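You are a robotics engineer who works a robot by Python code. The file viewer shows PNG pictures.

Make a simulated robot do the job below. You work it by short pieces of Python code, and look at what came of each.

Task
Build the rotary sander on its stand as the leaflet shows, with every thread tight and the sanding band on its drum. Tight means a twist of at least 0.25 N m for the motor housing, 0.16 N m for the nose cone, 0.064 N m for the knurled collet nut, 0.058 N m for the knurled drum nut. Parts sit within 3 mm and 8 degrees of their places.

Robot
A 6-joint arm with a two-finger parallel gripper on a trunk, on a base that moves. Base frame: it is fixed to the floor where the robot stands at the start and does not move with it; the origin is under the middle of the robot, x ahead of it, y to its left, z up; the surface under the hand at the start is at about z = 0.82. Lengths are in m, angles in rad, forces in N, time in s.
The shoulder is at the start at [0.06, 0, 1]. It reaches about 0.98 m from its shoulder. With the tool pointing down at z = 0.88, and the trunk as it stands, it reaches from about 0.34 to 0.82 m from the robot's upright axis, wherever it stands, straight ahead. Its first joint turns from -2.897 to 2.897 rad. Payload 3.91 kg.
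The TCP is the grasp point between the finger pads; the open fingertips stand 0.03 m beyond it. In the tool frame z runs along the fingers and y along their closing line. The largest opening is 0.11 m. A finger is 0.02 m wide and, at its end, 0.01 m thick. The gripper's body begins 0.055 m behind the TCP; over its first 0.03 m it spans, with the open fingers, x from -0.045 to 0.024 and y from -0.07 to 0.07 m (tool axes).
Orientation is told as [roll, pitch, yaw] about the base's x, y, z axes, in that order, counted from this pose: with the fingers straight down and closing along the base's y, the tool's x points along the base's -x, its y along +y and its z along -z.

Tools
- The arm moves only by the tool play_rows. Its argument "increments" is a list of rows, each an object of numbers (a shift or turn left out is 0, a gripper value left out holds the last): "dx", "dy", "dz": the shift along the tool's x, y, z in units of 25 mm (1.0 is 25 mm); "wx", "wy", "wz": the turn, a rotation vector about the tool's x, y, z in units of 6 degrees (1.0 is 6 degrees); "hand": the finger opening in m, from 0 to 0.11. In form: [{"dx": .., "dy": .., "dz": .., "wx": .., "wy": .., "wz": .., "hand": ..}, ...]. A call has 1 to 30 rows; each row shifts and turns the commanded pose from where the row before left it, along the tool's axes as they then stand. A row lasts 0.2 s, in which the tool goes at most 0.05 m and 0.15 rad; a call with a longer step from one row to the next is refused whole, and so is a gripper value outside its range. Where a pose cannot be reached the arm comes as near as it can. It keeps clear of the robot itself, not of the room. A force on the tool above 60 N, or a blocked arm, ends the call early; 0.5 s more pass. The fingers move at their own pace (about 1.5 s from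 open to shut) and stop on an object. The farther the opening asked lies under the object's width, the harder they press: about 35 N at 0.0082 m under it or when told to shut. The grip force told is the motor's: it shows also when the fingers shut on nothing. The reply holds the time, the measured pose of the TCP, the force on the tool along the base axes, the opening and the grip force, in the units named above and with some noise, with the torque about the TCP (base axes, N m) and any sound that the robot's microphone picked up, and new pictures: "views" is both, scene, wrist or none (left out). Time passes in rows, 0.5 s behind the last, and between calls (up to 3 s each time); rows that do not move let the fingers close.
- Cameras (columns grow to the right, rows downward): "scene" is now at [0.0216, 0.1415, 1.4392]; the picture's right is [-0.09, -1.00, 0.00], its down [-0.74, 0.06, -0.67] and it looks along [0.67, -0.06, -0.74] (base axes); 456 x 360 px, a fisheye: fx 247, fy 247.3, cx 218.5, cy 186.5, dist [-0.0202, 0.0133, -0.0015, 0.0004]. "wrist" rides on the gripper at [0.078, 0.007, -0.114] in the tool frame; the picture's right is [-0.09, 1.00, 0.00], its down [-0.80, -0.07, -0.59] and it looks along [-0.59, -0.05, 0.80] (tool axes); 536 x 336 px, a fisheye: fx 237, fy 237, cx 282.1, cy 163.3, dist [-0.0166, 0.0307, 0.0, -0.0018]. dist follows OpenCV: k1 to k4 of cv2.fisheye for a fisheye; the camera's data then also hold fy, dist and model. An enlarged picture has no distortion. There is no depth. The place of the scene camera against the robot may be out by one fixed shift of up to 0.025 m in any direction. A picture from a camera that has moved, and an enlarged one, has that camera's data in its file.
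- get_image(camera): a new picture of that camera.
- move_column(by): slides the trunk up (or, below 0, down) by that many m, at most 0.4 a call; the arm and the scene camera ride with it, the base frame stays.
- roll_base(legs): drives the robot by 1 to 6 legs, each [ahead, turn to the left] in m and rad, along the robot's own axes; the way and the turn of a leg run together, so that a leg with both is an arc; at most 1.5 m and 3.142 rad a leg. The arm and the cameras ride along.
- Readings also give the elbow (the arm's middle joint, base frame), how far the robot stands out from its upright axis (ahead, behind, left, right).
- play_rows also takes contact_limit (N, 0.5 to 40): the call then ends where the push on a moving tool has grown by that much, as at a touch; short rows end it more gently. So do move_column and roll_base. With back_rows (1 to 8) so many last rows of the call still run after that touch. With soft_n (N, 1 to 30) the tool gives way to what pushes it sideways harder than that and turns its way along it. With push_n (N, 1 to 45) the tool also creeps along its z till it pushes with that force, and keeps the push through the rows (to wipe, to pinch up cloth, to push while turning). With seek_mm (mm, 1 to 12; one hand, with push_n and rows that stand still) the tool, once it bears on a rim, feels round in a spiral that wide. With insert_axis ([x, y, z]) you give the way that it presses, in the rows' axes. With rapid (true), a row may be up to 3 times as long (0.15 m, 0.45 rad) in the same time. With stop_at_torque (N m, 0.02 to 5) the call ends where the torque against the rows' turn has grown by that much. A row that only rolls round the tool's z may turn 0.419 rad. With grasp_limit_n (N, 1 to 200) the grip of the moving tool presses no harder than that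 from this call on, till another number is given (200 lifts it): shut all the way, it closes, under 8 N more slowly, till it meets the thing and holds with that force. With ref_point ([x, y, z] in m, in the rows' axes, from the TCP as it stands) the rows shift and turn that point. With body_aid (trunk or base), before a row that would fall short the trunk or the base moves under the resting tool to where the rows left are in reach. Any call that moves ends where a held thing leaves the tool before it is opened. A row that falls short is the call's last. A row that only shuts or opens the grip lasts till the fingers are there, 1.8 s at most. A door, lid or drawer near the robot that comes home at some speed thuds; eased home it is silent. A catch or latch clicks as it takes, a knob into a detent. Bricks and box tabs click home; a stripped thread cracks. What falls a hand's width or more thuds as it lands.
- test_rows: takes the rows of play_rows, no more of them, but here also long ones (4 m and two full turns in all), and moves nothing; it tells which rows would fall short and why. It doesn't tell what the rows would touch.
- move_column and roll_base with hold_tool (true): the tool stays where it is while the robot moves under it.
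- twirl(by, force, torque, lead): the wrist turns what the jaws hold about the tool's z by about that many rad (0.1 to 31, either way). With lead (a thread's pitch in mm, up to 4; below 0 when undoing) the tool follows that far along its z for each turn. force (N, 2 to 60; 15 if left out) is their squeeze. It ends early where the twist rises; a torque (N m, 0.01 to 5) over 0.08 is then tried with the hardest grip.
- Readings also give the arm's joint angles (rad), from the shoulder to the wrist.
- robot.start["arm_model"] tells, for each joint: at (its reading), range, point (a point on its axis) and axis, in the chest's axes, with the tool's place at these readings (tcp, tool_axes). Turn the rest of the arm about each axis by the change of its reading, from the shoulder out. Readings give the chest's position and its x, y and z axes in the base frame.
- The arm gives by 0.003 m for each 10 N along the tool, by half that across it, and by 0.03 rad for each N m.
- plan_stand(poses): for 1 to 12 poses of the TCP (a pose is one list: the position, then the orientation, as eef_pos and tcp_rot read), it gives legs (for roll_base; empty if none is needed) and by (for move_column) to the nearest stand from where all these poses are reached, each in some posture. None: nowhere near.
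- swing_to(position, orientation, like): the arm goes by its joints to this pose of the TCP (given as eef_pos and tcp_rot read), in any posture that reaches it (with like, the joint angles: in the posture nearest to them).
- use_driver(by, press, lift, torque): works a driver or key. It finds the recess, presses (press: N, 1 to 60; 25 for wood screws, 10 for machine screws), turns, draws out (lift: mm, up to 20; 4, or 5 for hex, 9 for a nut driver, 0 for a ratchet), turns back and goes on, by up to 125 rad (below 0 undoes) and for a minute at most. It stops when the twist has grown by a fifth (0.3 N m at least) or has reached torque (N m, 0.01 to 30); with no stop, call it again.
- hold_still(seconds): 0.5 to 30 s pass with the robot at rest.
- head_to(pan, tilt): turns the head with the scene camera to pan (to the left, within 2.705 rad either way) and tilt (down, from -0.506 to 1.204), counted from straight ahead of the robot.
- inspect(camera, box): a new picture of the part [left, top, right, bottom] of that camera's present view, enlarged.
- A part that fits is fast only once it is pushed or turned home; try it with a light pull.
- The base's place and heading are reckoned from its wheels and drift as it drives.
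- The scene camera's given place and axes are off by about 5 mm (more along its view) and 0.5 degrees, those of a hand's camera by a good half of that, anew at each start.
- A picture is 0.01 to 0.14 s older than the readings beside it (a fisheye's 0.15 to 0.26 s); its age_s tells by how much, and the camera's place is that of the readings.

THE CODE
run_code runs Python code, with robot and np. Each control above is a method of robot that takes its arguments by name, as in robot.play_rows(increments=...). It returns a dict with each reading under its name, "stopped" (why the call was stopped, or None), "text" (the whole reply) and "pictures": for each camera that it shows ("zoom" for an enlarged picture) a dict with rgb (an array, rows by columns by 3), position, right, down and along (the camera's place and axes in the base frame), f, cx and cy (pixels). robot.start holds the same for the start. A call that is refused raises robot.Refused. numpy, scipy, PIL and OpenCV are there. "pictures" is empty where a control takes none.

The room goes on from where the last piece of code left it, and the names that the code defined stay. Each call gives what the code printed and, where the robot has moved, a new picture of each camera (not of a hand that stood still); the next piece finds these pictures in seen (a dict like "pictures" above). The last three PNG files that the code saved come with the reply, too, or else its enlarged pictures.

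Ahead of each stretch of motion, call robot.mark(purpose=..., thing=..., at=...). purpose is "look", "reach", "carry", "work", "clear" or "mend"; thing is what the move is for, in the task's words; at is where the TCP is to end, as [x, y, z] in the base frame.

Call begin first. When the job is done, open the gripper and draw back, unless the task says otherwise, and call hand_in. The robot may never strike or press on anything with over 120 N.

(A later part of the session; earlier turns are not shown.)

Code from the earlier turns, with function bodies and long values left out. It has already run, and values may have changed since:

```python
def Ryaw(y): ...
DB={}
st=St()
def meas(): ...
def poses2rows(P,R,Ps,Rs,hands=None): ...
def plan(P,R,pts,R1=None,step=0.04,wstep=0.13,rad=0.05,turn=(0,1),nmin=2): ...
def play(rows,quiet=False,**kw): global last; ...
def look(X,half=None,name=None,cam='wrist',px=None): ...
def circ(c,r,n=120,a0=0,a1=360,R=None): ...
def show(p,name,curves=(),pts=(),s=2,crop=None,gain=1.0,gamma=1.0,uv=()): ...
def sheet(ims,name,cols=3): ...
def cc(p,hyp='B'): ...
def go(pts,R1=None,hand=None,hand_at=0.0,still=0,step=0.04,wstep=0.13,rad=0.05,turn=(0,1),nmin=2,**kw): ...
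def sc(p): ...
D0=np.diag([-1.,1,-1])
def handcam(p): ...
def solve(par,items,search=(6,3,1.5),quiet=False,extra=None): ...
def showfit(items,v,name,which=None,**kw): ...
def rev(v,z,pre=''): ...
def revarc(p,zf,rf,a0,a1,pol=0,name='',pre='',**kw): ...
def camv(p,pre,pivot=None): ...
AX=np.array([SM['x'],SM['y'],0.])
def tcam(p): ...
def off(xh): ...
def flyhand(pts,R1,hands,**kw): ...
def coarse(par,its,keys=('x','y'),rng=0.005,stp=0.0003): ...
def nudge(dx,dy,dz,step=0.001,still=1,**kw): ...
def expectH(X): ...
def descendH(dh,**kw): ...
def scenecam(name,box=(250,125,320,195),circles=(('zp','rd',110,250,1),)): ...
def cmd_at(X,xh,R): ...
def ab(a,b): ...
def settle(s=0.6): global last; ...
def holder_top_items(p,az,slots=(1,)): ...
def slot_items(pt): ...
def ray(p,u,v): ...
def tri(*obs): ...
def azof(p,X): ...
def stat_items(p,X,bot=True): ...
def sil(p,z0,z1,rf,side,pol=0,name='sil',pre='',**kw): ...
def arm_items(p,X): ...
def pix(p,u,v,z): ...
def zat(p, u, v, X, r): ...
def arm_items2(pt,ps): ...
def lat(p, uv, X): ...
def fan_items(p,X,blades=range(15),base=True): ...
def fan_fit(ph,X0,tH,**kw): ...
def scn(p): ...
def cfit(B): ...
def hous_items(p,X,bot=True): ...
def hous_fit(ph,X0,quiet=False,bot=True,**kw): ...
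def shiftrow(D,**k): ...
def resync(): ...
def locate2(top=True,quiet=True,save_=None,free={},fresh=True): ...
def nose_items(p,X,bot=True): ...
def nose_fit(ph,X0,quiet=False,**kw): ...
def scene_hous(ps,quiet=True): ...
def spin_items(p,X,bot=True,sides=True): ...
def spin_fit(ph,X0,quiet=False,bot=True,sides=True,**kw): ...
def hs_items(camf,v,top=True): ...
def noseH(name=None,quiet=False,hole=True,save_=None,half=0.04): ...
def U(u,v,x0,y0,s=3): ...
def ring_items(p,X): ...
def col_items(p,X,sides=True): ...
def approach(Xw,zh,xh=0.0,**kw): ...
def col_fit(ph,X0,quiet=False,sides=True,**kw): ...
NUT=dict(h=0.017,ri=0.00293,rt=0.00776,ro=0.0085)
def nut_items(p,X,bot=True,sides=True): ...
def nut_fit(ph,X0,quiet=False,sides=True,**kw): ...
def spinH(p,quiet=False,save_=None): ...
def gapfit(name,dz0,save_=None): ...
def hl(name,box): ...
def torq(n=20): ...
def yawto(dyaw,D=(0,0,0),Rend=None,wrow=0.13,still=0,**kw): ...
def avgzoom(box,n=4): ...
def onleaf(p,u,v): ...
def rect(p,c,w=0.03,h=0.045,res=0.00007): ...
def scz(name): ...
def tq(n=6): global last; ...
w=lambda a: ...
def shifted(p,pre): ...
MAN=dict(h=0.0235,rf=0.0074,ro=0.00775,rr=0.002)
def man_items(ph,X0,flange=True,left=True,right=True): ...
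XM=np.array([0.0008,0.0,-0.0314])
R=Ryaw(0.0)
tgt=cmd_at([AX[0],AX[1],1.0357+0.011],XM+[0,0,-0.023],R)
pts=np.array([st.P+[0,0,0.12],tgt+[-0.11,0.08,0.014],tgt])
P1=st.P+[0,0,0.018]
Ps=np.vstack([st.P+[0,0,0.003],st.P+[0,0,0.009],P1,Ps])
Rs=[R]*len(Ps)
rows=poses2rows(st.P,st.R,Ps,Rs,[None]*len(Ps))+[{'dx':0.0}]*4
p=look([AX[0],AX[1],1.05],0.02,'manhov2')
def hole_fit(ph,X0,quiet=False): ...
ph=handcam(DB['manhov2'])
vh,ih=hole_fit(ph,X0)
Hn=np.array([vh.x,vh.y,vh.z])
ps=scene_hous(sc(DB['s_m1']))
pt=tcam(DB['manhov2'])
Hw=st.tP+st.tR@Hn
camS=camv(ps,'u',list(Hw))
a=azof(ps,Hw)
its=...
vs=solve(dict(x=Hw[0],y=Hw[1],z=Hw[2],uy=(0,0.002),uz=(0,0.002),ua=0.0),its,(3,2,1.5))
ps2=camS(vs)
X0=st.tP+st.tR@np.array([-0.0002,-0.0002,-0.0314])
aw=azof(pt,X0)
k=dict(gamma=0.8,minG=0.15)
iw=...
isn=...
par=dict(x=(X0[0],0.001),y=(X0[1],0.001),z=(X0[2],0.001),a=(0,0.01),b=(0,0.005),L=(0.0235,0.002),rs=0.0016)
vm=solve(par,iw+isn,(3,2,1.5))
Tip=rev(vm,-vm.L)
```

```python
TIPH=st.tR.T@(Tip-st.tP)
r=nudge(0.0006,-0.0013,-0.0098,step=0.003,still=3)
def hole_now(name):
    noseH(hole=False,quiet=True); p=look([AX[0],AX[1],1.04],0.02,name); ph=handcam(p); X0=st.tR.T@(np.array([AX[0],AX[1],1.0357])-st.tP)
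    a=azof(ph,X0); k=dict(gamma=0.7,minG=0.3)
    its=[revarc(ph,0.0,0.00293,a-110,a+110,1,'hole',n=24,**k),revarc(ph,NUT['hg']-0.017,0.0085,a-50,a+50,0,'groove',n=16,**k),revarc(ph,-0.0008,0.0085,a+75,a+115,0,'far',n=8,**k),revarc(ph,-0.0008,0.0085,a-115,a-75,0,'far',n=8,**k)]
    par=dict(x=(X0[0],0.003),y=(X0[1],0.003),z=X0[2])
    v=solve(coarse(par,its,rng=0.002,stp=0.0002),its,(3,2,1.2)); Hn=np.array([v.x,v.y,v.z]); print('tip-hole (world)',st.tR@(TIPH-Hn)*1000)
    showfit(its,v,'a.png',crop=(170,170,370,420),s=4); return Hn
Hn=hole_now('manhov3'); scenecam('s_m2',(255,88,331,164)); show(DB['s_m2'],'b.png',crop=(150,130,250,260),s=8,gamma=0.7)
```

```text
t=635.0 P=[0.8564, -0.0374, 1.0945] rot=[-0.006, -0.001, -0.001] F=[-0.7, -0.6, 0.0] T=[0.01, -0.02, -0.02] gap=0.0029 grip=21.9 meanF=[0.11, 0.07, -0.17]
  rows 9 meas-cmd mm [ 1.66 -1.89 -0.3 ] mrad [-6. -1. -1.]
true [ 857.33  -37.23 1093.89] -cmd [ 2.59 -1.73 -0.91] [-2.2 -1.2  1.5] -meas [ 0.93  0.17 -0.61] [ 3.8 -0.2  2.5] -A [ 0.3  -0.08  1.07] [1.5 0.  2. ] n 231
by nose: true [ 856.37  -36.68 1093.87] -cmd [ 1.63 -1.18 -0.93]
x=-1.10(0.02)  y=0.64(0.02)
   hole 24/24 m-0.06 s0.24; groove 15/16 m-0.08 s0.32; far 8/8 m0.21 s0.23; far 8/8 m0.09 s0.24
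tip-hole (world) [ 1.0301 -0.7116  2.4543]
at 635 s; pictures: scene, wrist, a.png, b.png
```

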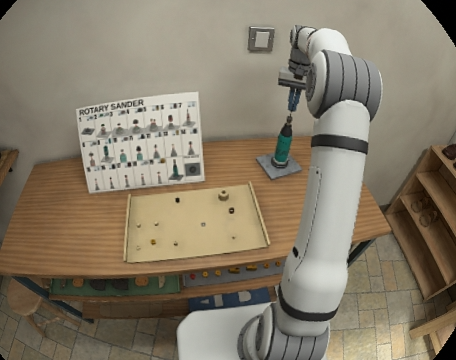

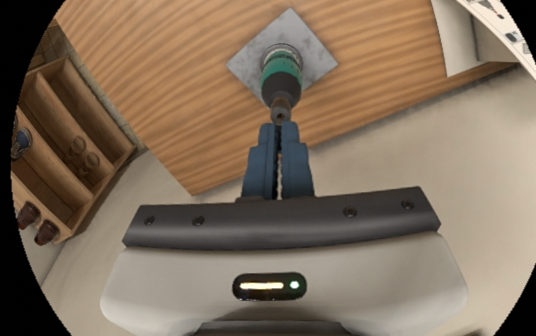

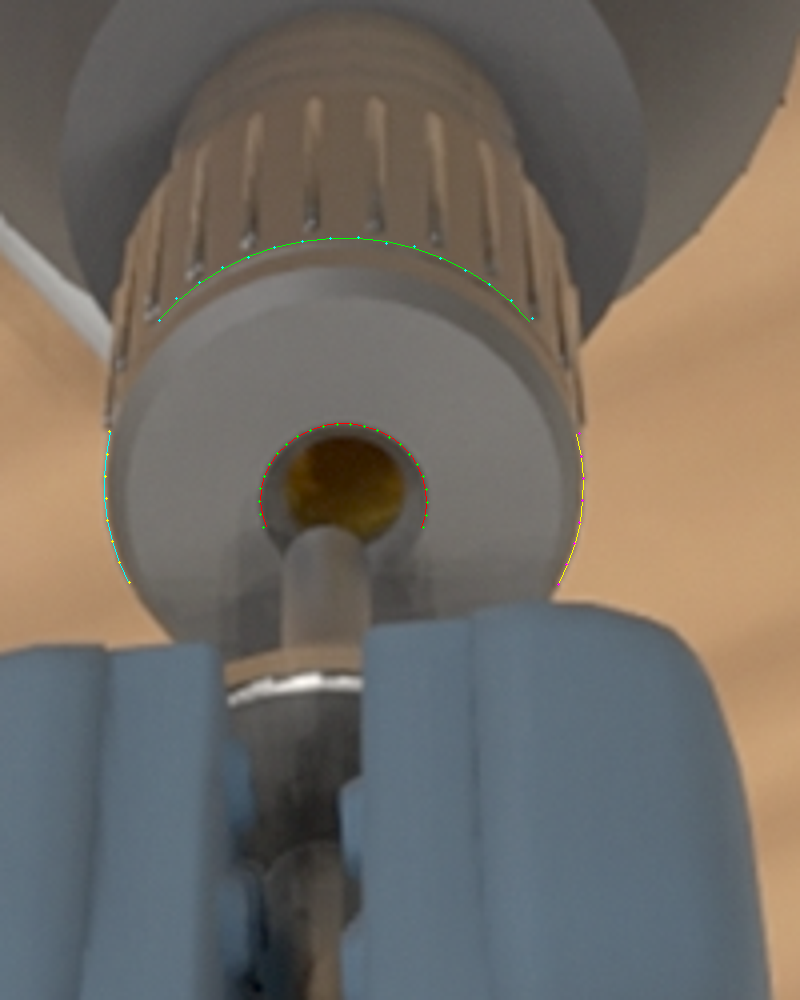

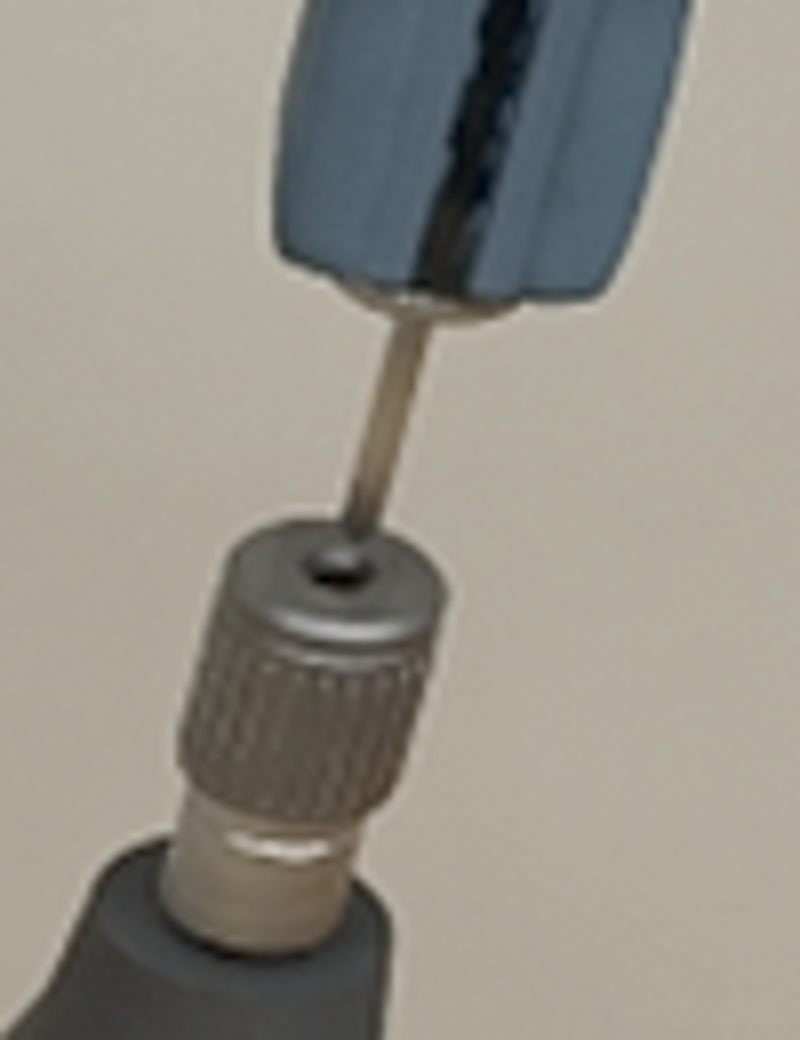

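```python
z0=meas()[0][2]
P1=st.P+[-0.0008,0.0006,0]
r=go([P1+[0,0,-0.001],P1+[0,0,-0.021]],step=0.0013,rad=0.0005,still=1,contact_limit=3.5)
print(r['text']); print('sank',(z0-meas()[0][2])*1000)
scenecam('s_m3',(255,88,331,164)); show(DB['s_m3'],'b.png',crop=(150,130,250,260),s=8,gamma=0.7)
```

```text
t=640.0 P=[0.8555, -0.038, 1.076] rot=[-0.005, -0.006, -0.001] F=[-0.1, -0.7, 3.6] T=[0.04, -0.08, -0.02] gap=0.0029 grip=21.7 STOP:stopped in row 21: the force on the tool changed by as much as was asked; the commanded pose now lies on the row's line, as far along as the tool got | heard: snap
  rows 21 meas-cmd mm [ 1.56 -3.09 -0.  ] mrad [-5. -6. -1.]
time: 640.0
eef_pos: [0.8555, -0.038, 1.076]
tcp_rot: [-0.005, -0.006, -0.001]
wrist_force: [-0.1, -0.7, 3.6]
ft_torque: [0.04, -0.08, -0.02]
finger_gap: 0.0029
grip_force: 21.7
joint angles: [0.269, 0.579, 0.0, 1.182, -0.003, 1.375, 0.072]
elbow: [0.4839, -0.0618, 1.3145]
joints allow a turn about the tool's z of: [2.793, -2.967]
trunk travel left (down, up): [-0.425, 0.185]
robot x, y, heading: [0.1775, -0.1023, 0.343]
stands out: [0.707, 0.26, 0.263, 0.263]
chest position: [0.1772, -0.1008, 1.0003]
chest axes: [[0.9426, 0.3338, 0.0001], [-0.3338, 0.9426, -0.0001], [-0.0001, 0.0, 1.0]]
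head pan, tilt: [-0.087, 0.831]
heard: snap
stopped in row 21: the force on the tool changed by as much as was asked; the commanded pose now lies on the row's line, as far along as the tool got
sank 18.49999999999996
at 640 s; pictures: scene, wrist, b.png
```

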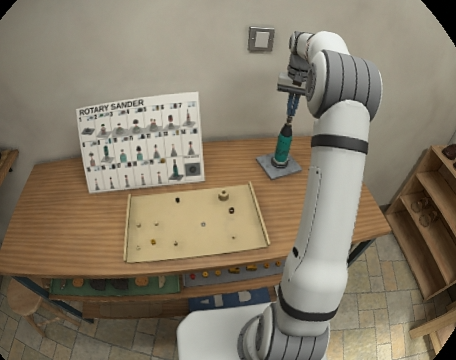

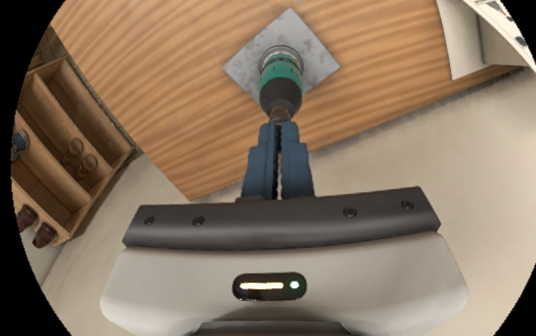

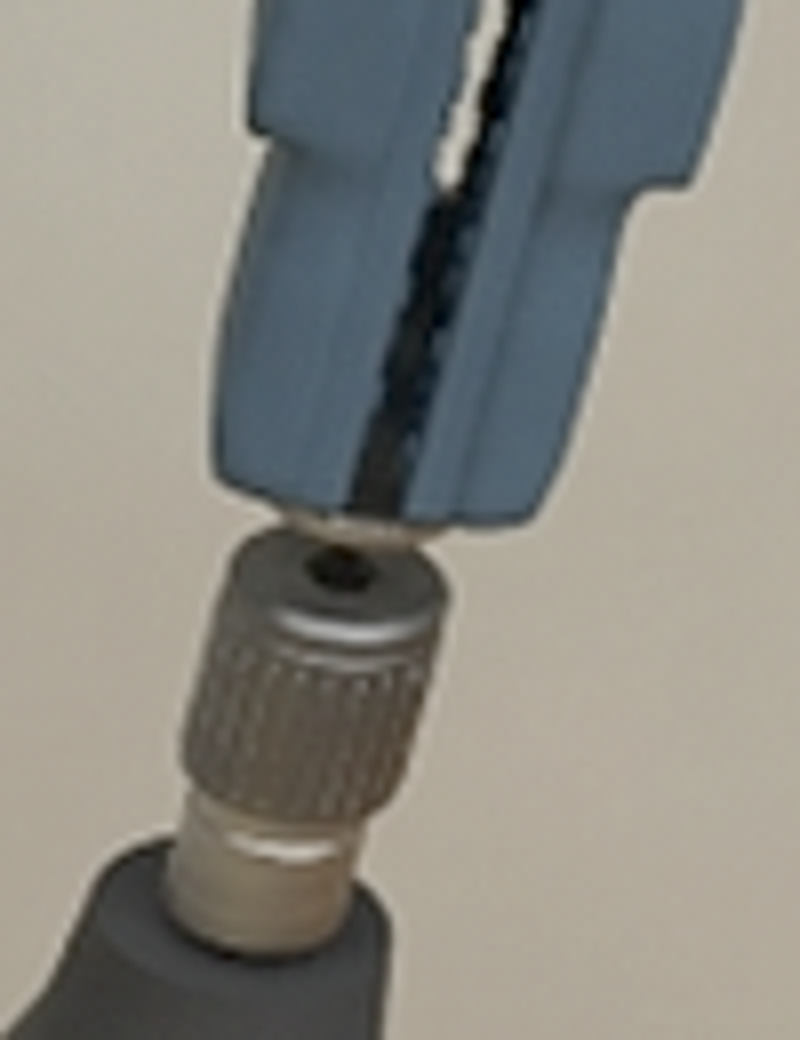

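```python
robot.mark(purpose="clear",thing="mandrel",at=[0.8555,-0.038,1.09])
r=play([shiftrow([0,0,0.002],hand=0.022),{'dx':0.0},shiftrow([0,0,0.004]),shiftrow([0,0,0.004]),{'dx':0.0},{'dx':0.0},{'dx':0.0}]); st.P=st.P+[0,0,0.010]
noseH(hole=False,quiet=True); p=look([AX[0],AX[1],1.05],0.02,'manrel'); show(p,'a.png',gamma=0.7); scenecam('s_m4',(255,88,331,164))
sheet([show(DB[k],None,s=1,gamma=0.7) for k in ['n_drum','h_drum','k_band','n_band','f_wash','c_dnut']],'b.png',3)
```

```text
t=641.5 P=[0.8557, -0.0367, 1.0838] rot=[-0.005, -0.006, -0.001] F=[0.0, -0.1, 0.6] T=[-0.02, -0.03, 0.01] gap=0.0218 grip=0.1 meanF=[-0.11, 0.05, 0.04]
true [ 856.24  -36.78 1084.3 ] -cmd [ 2.31 -1.87 -1.7 ] [-1.2 -3.8  1.3] -meas [ 0.54 -0.08  0.5 ] [3.8 2.2 2.3] -A [-0.05  1.59  0.14] [1.5 0.6 3.3] n 228
by nose: true [ 854.92  -36.31 1084.28] -cmd [ 0.98 -1.4  -1.72]
at 642 s; pictures: scene, wrist, a.png, b.png
```

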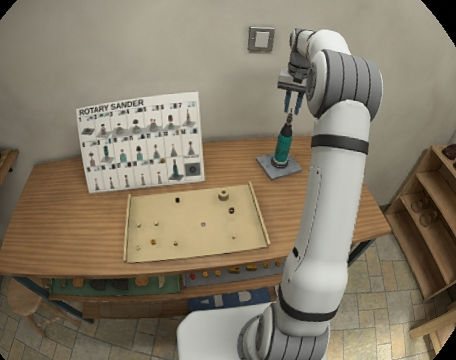

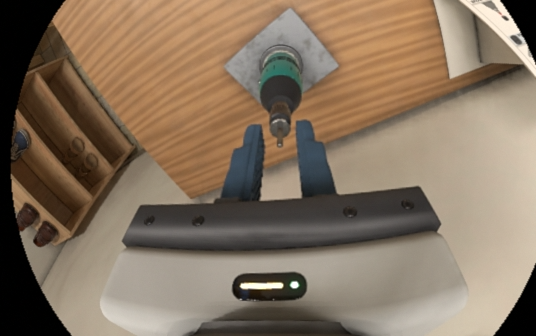

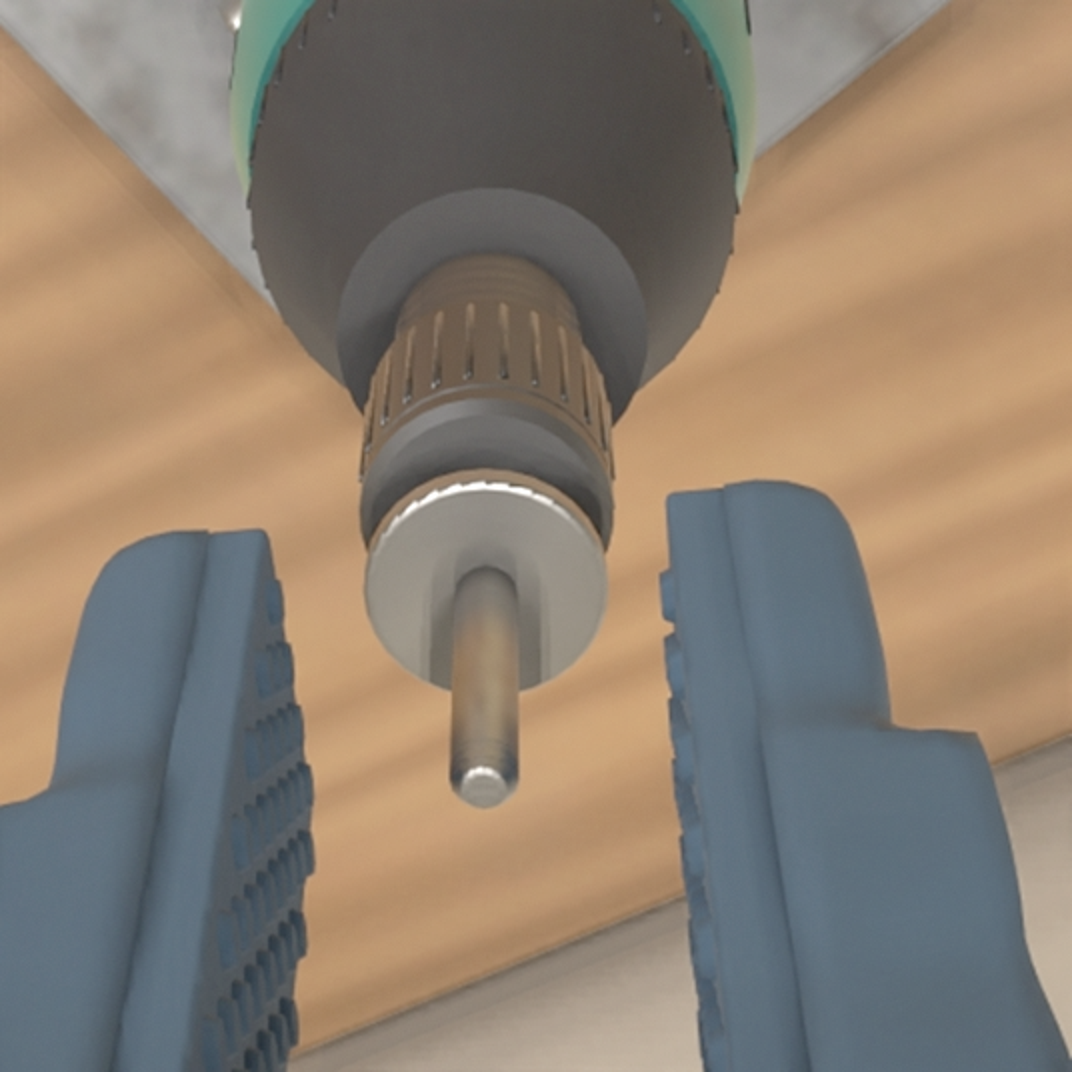

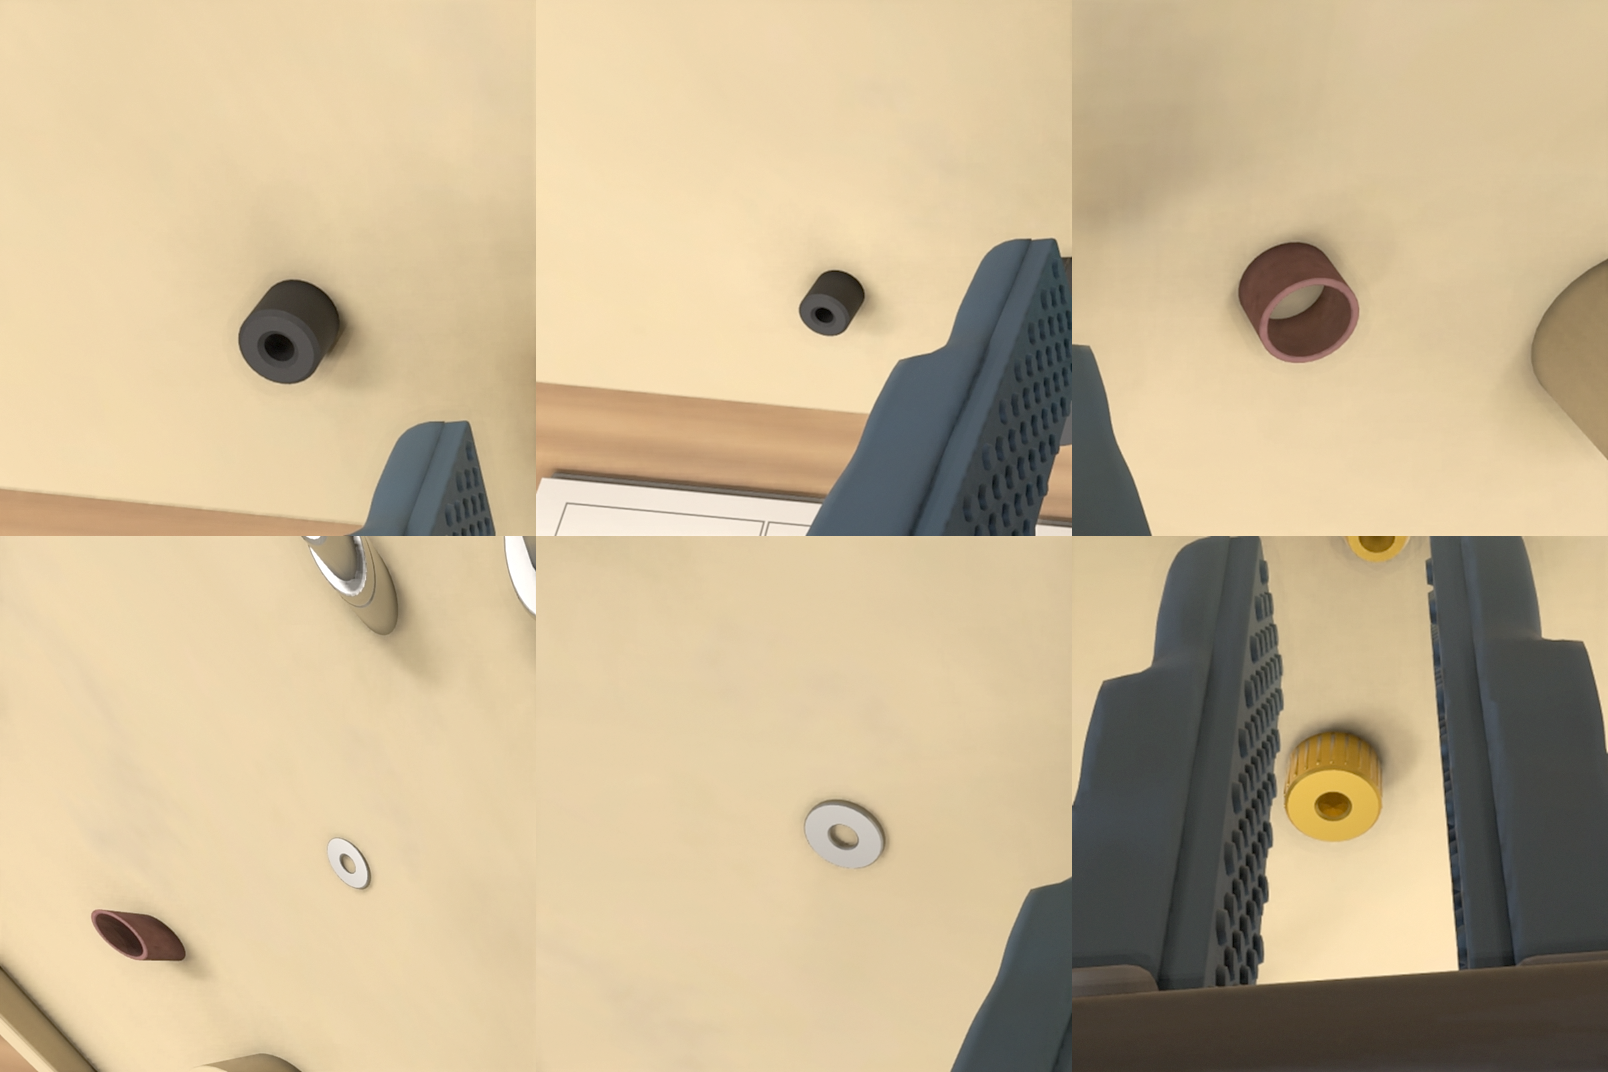

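```python
pt=tcam(DB['manrel']); X0=np.array([AX[0],AX[1],1.0437]); a=azof(pt,X0); k=dict(gamma=0.8,minG=0.3)
def man2(pt,X0):
    a=azof(pt,X0); k=dict(gamma=0.8,minG=0.3)
    return [revarc(pt,0.0,'rr',a-60,a+60,0,'foot',n=10,**k)]+[sil(pt,0.002,0.020,'rr',s,0,n=20,**k) for s in(-1,1)]+[revarc(pt,lambda v:v.h-0.0009,'rr',a+125,a+235,0,'tip',n=10,**k),
      revarc(pt,-0.0004,'ro',a+95,a+155,0,'far',n=14,**k),revarc(pt,-0.0004,'ro',a-155,a-95,0,'far',n=14,**k)]
its=man2(pt,X0); par={**MAN,'ro':(0.0077,0.0003),'h':(0.023,0.001),'x':(X0[0],0.002),'y':(X0[1],0.002),'z':1.0437,'a':(0,0.01),'b':0.0}
v=solve(coarse(par,its,rng=0.002,stp=0.0002),its,(3,2,1.2)); MW=v; ims=[showfit(its,v,None,crop=(160,210,330,420),s=3)]
def cyl_items(p,X0,hole=True,k=dict(gamma=0.6,minG=0.3)):
    a=azof(p,X0)
    its=[revarc(p,lambda v:v.c,'ro',a-70,a+70,0,'bot',n=20,**k),revarc(p,lambda v:v.h-v.c,'ro',a+110,a+250,0,'far',n=20,**k)]
    if hole: its.append(revarc(p,'h','ri',0,360,0,'hole',n=24,**k))
    return its
PT={}
for nm,key,uv,h,ro,ri,c in [('drum','n_drum',(278,346),0.0125,0.0063,0.003,0.0005),('band','k_band',(1309-1072,320),0.012,0.0076,0.0066,0.0001),('wash','f_wash',(845-536,835-536),0.0012,0.0066,0.0025,0.0001),('dnut','c_dnut',(1333-1072,805-536),0.009,0.0077,0.003,0.0005)]:
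    p=cc(DB[key]); X0=pix(p,2*uv[0],2*uv[1],0.828+h); X0[2]=0.828
    its=cyl_items(p,X0); par=dict(x=(X0[0],0.002),y=(X0[1],0.002),z=0.828,h=(h,0.002),ro=(ro,0.001),ri=(ri,0.0005),c=c)
    print(nm); v=solve(par,its,(5,3,1.5)); PT[nm]=v; ims.append(showfit(its,v,None,crop=(uv[0]-85,uv[1]-110,uv[0]+85,uv[1]+100),s=3,gamma=0.6))
sheet(ims,'a.png',3)
```

```text
h=23.07(0.08)  ro=7.83(0.02)  x=856.24(0.03)  y=-36.54(0.02)  a=-5.03(1.29)
   foot 10/10 m0.11 s0.19; sil 20/20 m-0.07 s0.35; sil 20/20 m-0.08 s0.18; tip 9/10 m0.13 s0.44; far 14/14 m-0.13 s0.24; far 14/14 m0.07 s0.23
drum
x=598.30(0.05)  y=266.12(0.02)  h=12.36(0.12)  ro=6.34(0.04)  ri=2.25(0.02)
   bot 20/20 m0.02 s0.26; far 20/20 m-0.15 s0.36; hole 24/24 m-0.01 s0.12
band
x=599.10(0.05)  y=95.29(0.02)  h=12.52(0.10)  ro=7.70(0.03)  ri=6.49(0.02)
   bot 20/20 m0.01 s0.10; far 20/20 m-0.02 s0.10; hole 23/24 m-0.00 s0.35
wash
x=535.33(0.04)  y=165.01(0.06)  h=2.00(0.11)  ro=6.52(0.04)  ri=2.66(0.02)
   bot 18/20 m-0.04 s0.40; far 19/20 m0.09 s0.46; hole 23/24 m0.02 s0.24
dnut
x=436.73(0.05)  y=288.08(0.05)  h=10.39(0.10)  ro=7.05(0.03)  ri=2.71(0.02)
   bot 12/20 m0.10 s0.73; far 20/20 m-0.05 s0.16; hole 24/24 m-0.01 s0.10
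at 642 s; pictures: a.png
```

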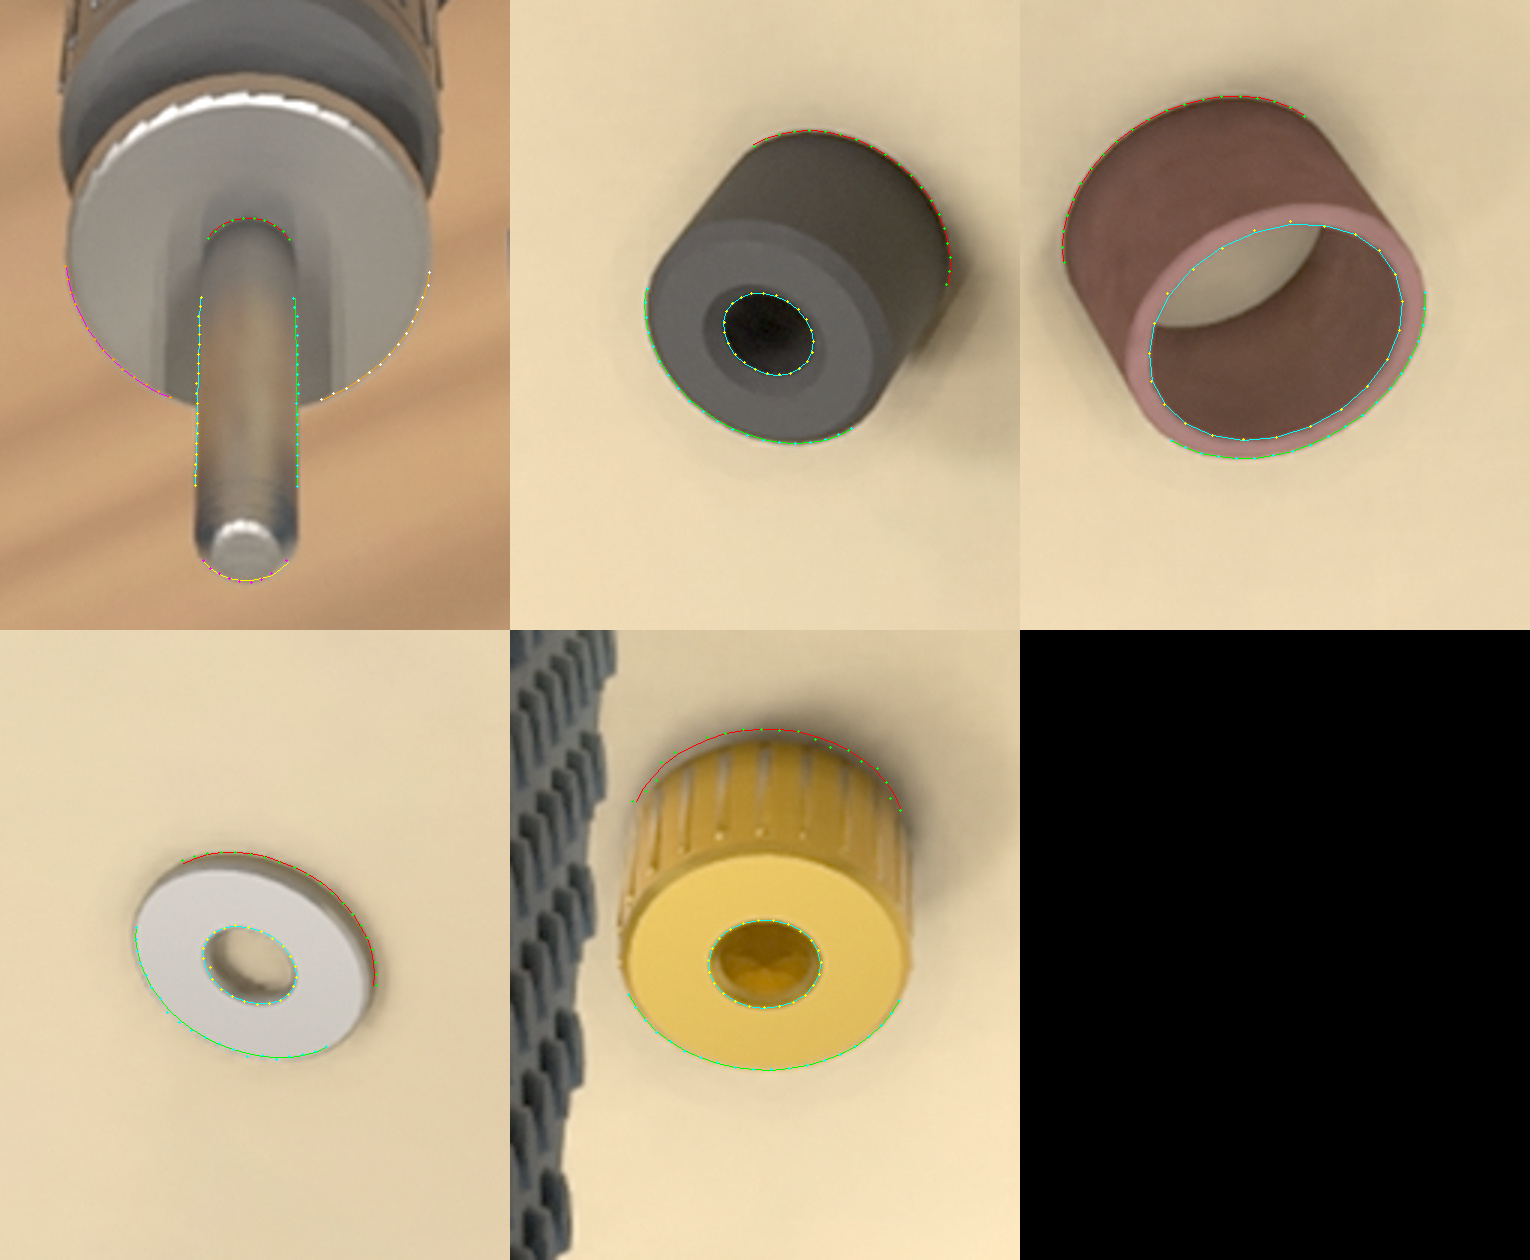

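```python
DRM=dict(h=0.0126,ro=0.00635,ri=0.00235,c=0.0005)
Xd=np.array([0.5983,0.2665,0.828]); R=Ryaw(0.0)
hov=cmd_at(Xd,(0,0,-0.040),R); print(hov)
robot.mark(purpose="reach",thing="rubber drum",at=[float(x) for x in hov])
r=flyhand([st.P+[0,0,0.035],st.P+[-0.10,0.07,0.035],hov+[0.005,-0.02,0.11],hov+[0,0,0.045],hov],R,[(0.25,0.03)],still=4,rad=0.03,step=0.045)
p=look(Xd+[0,0,0.006],0.02,'drumhov'); ph=handcam(p); X0=expectH(Xd); print(X0*1000)
def cyl_fit(ph,X0,M,hole=True,sides=True,quiet=False,rng=0.003,**kw):
    a=azof(ph,X0); k=dict(gamma=0.6,minG=0.3)
    its=[revarc(ph,lambda v:v.c,'ro',a-50,a+50,0,'bot',n=16,**k),revarc(ph,lambda v:v.h-v.c,'ro',a+130,a+230,0,'far',n=16,**k)]
    if sides: its+=[sil(ph,lambda v:v.c,lambda v:v.h-v.c,'ro',s,0,n=8,**k) for s in(-1,1)]
    if hole: its.append(revarc(ph,'h','ri',0,360,0,'hole',n=24,**k))
    par={**M,'x':(X0[0],0.003),'y':(X0[1],0.003),'z':X0[2],**kw}
    return solve(coarse(par,its,rng=rng,stp=0.0002),its,(3,2,1.2),quiet=quiet),its
v,its=cyl_fit(ph,X0,DRM,h=(0.0126,0.0005),ro=(0.00635,0.0003),ri=(0.00235,0.0003)); showfit(its,v,'a.png',gamma=0.5); vd=v
```

```text
[0.5973 0.2672 0.8678]
t=645.6 P=[0.6, 0.2645, 0.8659] rot=[-0.005, -0.006, -0.001] F=[-0.3, -0.2, 0.2] T=[0.01, 0.03, -0.01] gap=0.03 grip=0.0 meanF=[0.26, -0.07, -0.21]
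  rows 20 meas-cmd [ 2.7 -2.7 -1.9]
[ -1.9294   2.1877 -37.8786]
h=12.40(0.09)  ro=6.37(0.03)  ri=2.25(0.02)  x=-1.51(0.04)  y=2.97(0.02)
   bot 16/16 m-0.03 s0.16; far 10/16 m0.07 s0.46; sil 7/8 m-0.27 s0.20; sil 0/8 m1.25 s0.00; hole 23/24 m0.02 s0.30
at 646 s; pictures: scene, wrist, a.png
```

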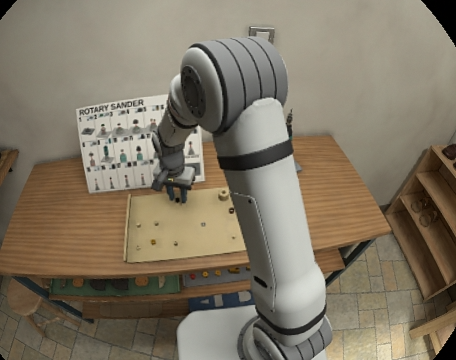

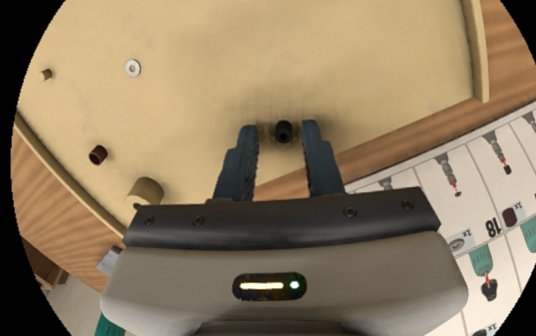

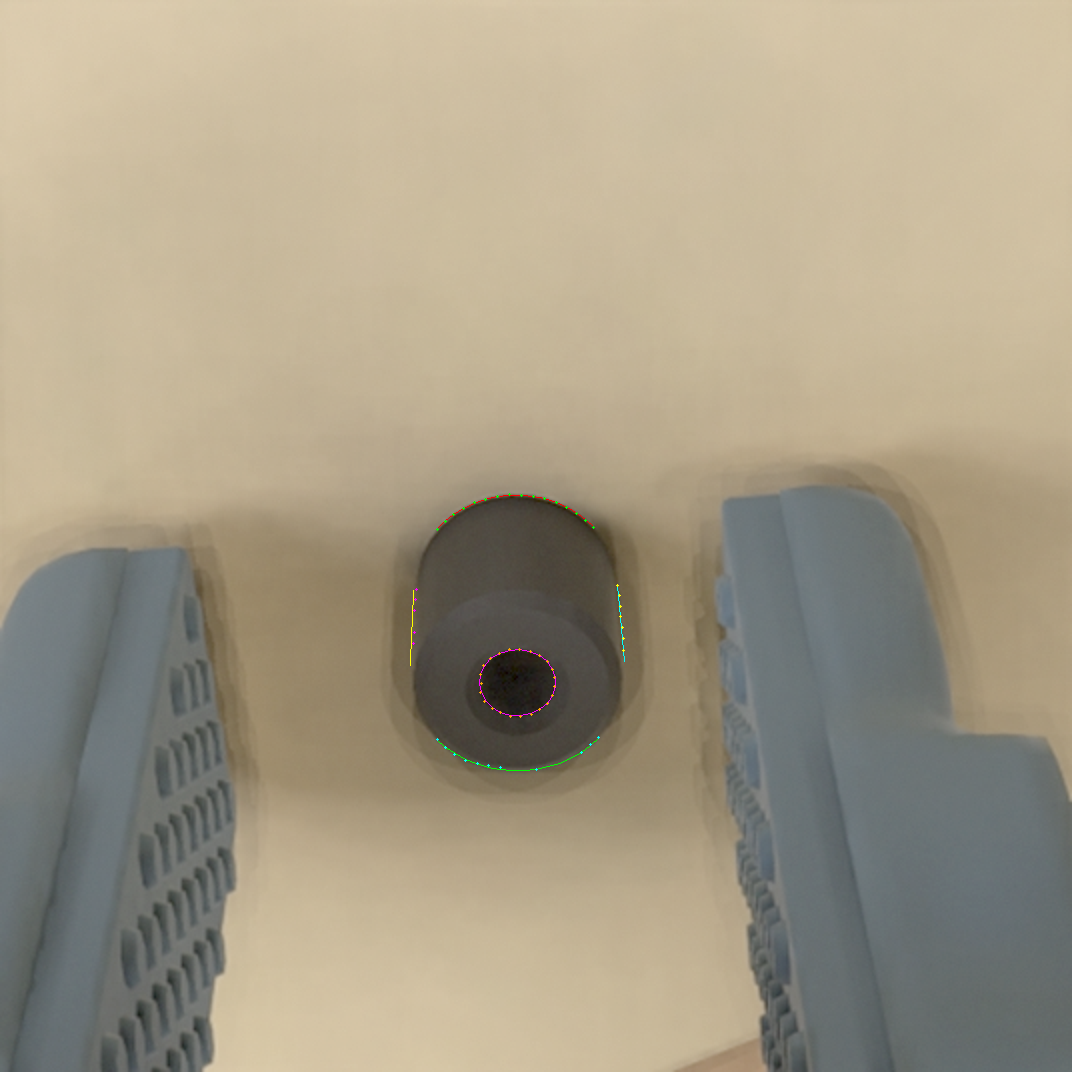

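```python
Pm,Rm=meas(); Xw=Pm+(Rm@D0)@np.array([vd.x,vd.y,vd.z]); print(Xw)
r=descendH([-0.0006,0.0023,-0.005],step=0.003,still=3)
p=look(Xd+[0,0,0.006],0.02,'drumlow'); ph=handcam(p); X0=expectH(Xw); print(X0*1000)
v,its=cyl_fit(ph,X0,DRM,h=(0.0126,0.0005),ro=(0.0063,0.0003),ri=(0.00235,0.0003)); showfit(its,v,'a.png',gamma=0.5); vd=v
if abs(v.y)<0.0016 and abs(v.x)<0.003 and -0.036<v.z:
    r=play([{'hand':0.0},{'dx':0.0},{'dx':0.0},{'dx':0.0}],grasp_limit_n=12)
    p=look(Xd+[0,0,0.006],0.02,'drumhold'); ph=handcam(p); X0=expectH(Xw); X0[1]=0
    v,its=cyl_fit(ph,X0,DRM,sides=False,h=vd.h,ro=vd.ro,ri=vd.ri); showfit(its,v,'b.png',gamma=0.5); XD=np.array([v.x,v.y,v.z]); print(XD*1000)
```

```text
[0.5987 0.2673 0.828 ]
t=646.7 P=[0.5987, 0.2669, 0.8604] rot=[-0.004, -0.007, 0.001] F=[0.0, -0.5, -0.1] T=[0.05, 0.0, 0.0] gap=0.03 grip=0.0 meanF=[0.0, -0.19, 0.18]
  rows 5 meas-cmd mm [ 2.  -2.6 -2.4] mrad [-4. -7.  1.]
[ -0.2027   0.5085 -32.399 ]
h=12.44(0.07)  ro=6.39(0.02)  ri=2.26(0.01)  x=-0.60(0.03)  y=0.25(0.01)
   bot 16/16 m-0.01 s0.16; far 11/16 m0.25 s0.55; sil 6/8 m-0.19 s0.21; sil 5/8 m0.07 s0.30; hole 24/24 m-0.02 s0.20
t=649.1 P=[0.5986, 0.2665, 0.8601] rot=[-0.006, -0.005, 0.0] F=[0.3, -0.8, 0.4] T=[-0.02, -0.02, -0.02] gap=0.0117 grip=12.4 meanF=[0.06, -0.11, 0.3]
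x=-1.30(0.01)  y=-0.10(0.02)
   bot 16/16 m-0.01 s0.21; far 13/16 m-0.13 s0.31; hole 23/24 m-0.02 s0.38
[ -1.3039  -0.1045 -32.0963]
at 649 s; pictures: scene, wrist, a.png, b.png
```

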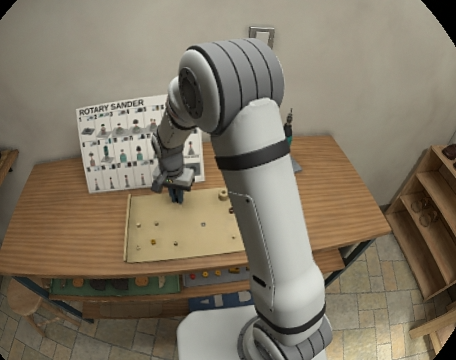

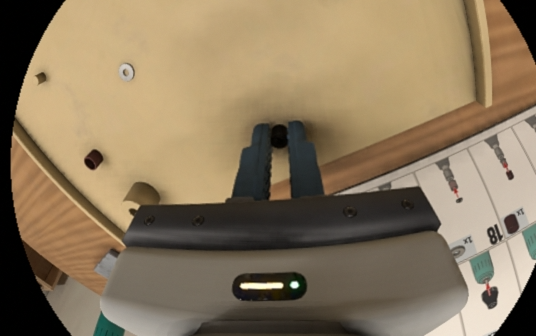

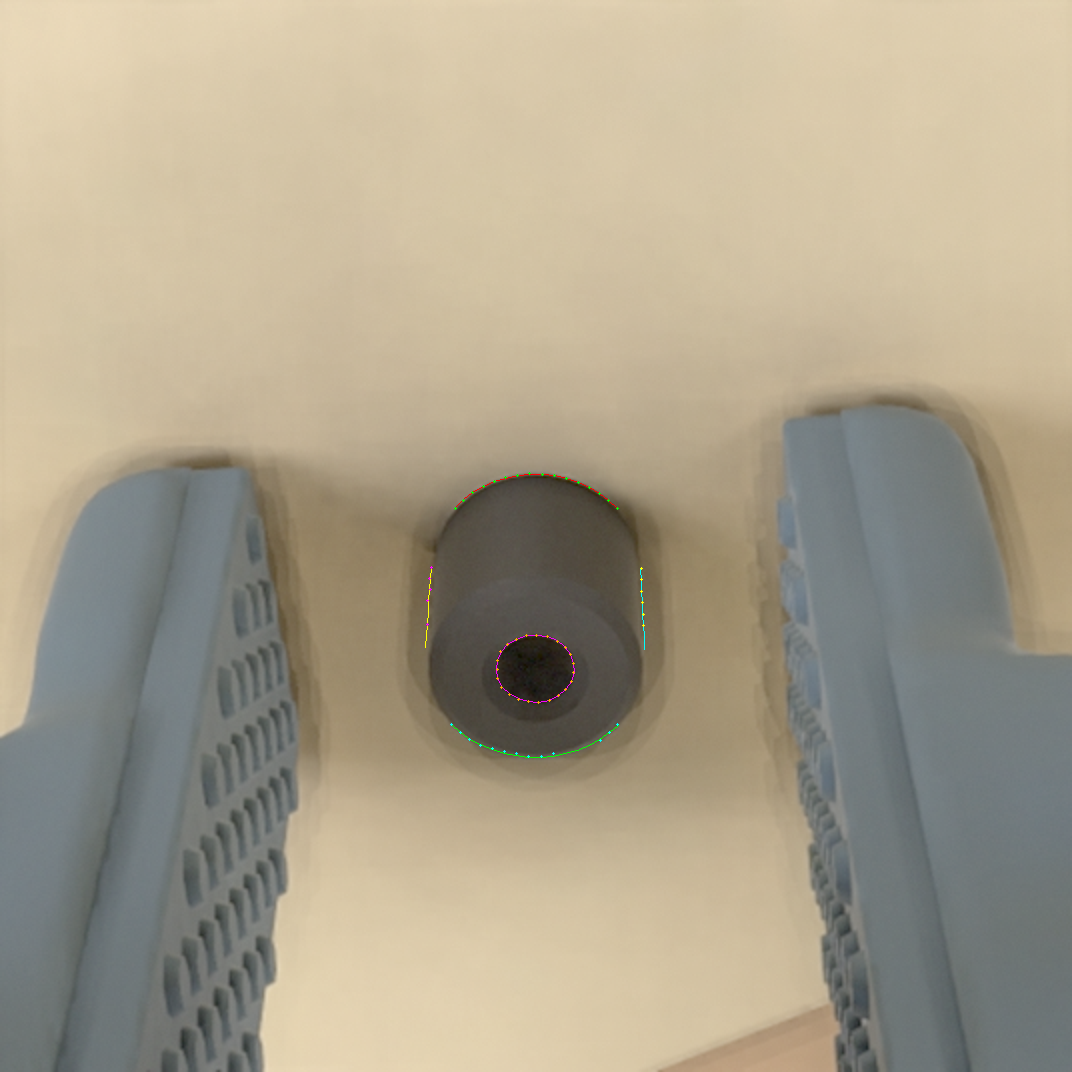

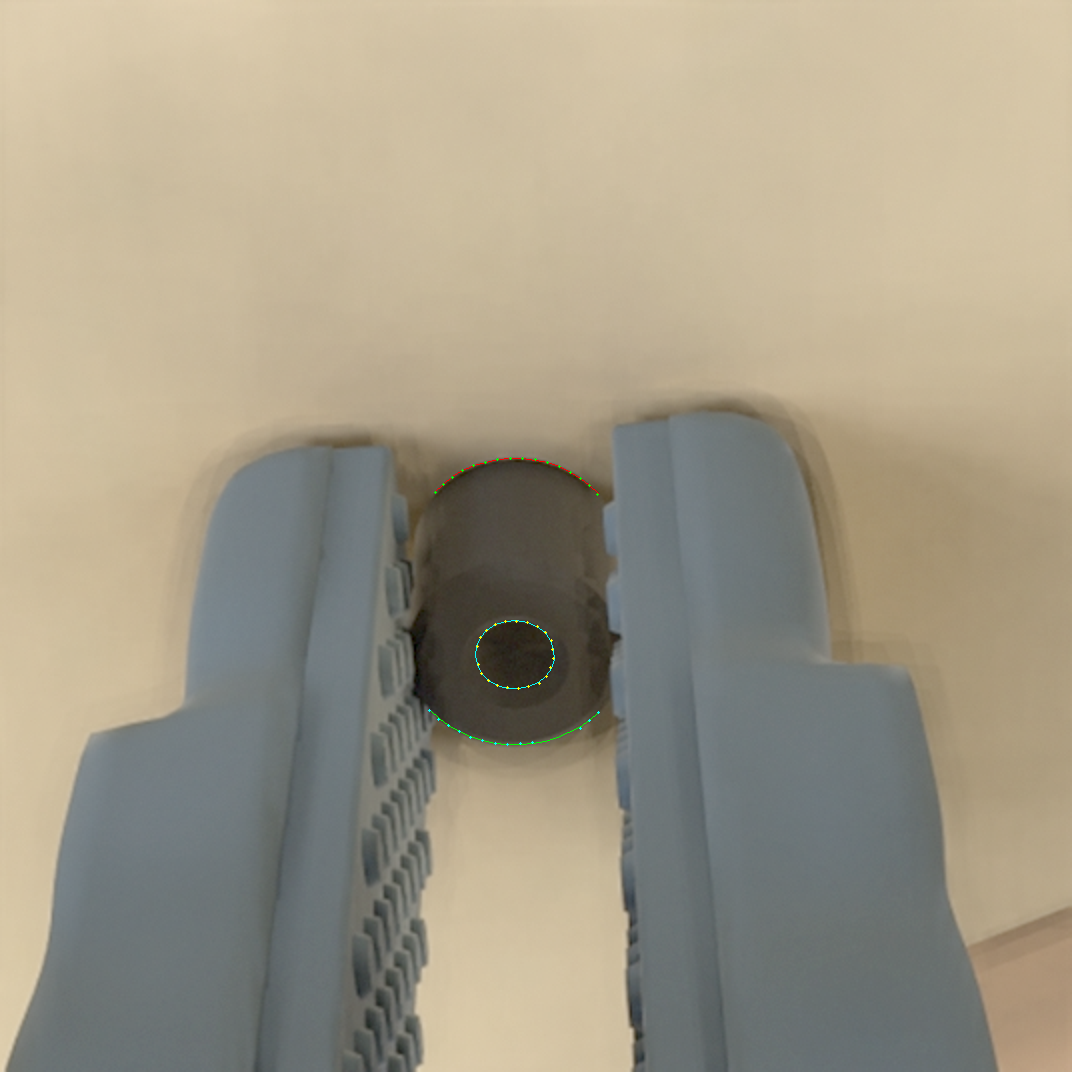

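```python
R=Ryaw(0.0); RT=np.array([MW.x,MW.y+0.0001,1.0668])
tgt=cmd_at(RT+[0,0,0.013],XD,R); print(tgt)
robot.mark(purpose="carry",thing="rubber drum",at=[float(RT[0]),float(RT[1]),1.076])
r=go([st.P+[0,0,0.12],tgt+[-0.10,0.09,0.014],tgt],still=4,rad=0.05,step=0.045)
def rod_now(name,XH,save_='a.png',tip=True,flange=True):
    noseH(hole=False,quiet=True); p=look([AX[0],AX[1],1.06],0.02,name); pt=tcam(p); X0=np.array([MW.x,MW.y,1.0437]); a=azof(pt,X0); k=dict(gamma=0.8,minG=0.3)
    its=[revarc(pt,0.0,'rr',a-60,a+60,0,'foot',n=10,**k)]+[sil(pt,0.002,0.014,'rr',s,0,n=14,**k) for s in(-1,1)]+[revarc(pt,-0.0004,0.00783,a+75,a+115,0,'s',n=10,**k),revarc(pt,-0.0004,0.00783,a-115,a-75,0,'s',n=10,**k)]
    par={**MAN,'h':0.0231,'x':(X0[0],0.002),'y':(X0[1],0.002),'z':1.0437,'a':(MW.a,0.003),'b':0.0}
    v=solve(coarse(par,its,rng=0.002,stp=0.0002),its,(3,2,1.2)); T=rev(v,v.h); d=st.tP+st.tR@XH-T; print('part - rod top',np.round(d*1000,2))
    show(pt,save_,[i.fun(v) for i in its]+[circ(T,0.0011)],uv=[i.E for i in its],crop=(150,130,390,430),s=3.5,gamma=0.6); return d
d=rod_now('drumhov2',XD)
ph=handcam(DB['drumhov2']); v,its=cyl_fit(ph,XD,DRM,sides=False,h=vd.h,ro=vd.ro,ri=vd.ri,rng=0.001)
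scenecam('s_d1',(255,80,331,156)); show(DB['s_d1'],'b.png',crop=(150,130,250,270),s=7,gamma=0.7)
```

```text
[ 0.8565 -0.0356  1.1117]
t=653.2 P=[0.8574, -0.0396, 1.1118] rot=[-0.006, -0.005, 0.0] F=[0.3, -0.5, 0.5] T=[0.03, 0.0, -0.01] gap=0.0117 grip=12.2 meanF=[-0.16, -0.1, -0.01]
  rows 20 meas-cmd mm [ 0.85 -3.97  0.1 ] mrad [-6. -5. -0.]
true [ 859.3   -39.86 1112.23] -cmd [ 2.75 -4.22  0.53] [-1.8 -5.3  1.3] -meas [ 1.9  -0.26  0.43] [ 4.2 -0.3  1.3] -A [ 0.65  0.89 -0.29] [ 1.6 -0.4  3.2] n 245
by nose: true [ 858.34  -39.28 1112.22] -cmd [ 1.8  -3.65  0.52]
x=856.07(0.03)  y=-36.52(0.02)  a=-5.35(1.96)
   foot 10/10 m0.03 s0.21; sil 13/14 m-0.10 s0.29; sil 14/14 m-0.15 s0.10; s 9/10 m-0.28 s0.14; s 10/10 m-0.22 s0.17
part - rod top [ 1.13 -3.19 13.32]
x=-1.25(0.01)  y=-0.09(0.02)
   bot 16/16 m0.05 s0.28; far 16/16 m0.02 s0.18; hole 24/24 m0.02 s0.22
at 653 s; pictures: scene, wrist, a.png, b.png
```

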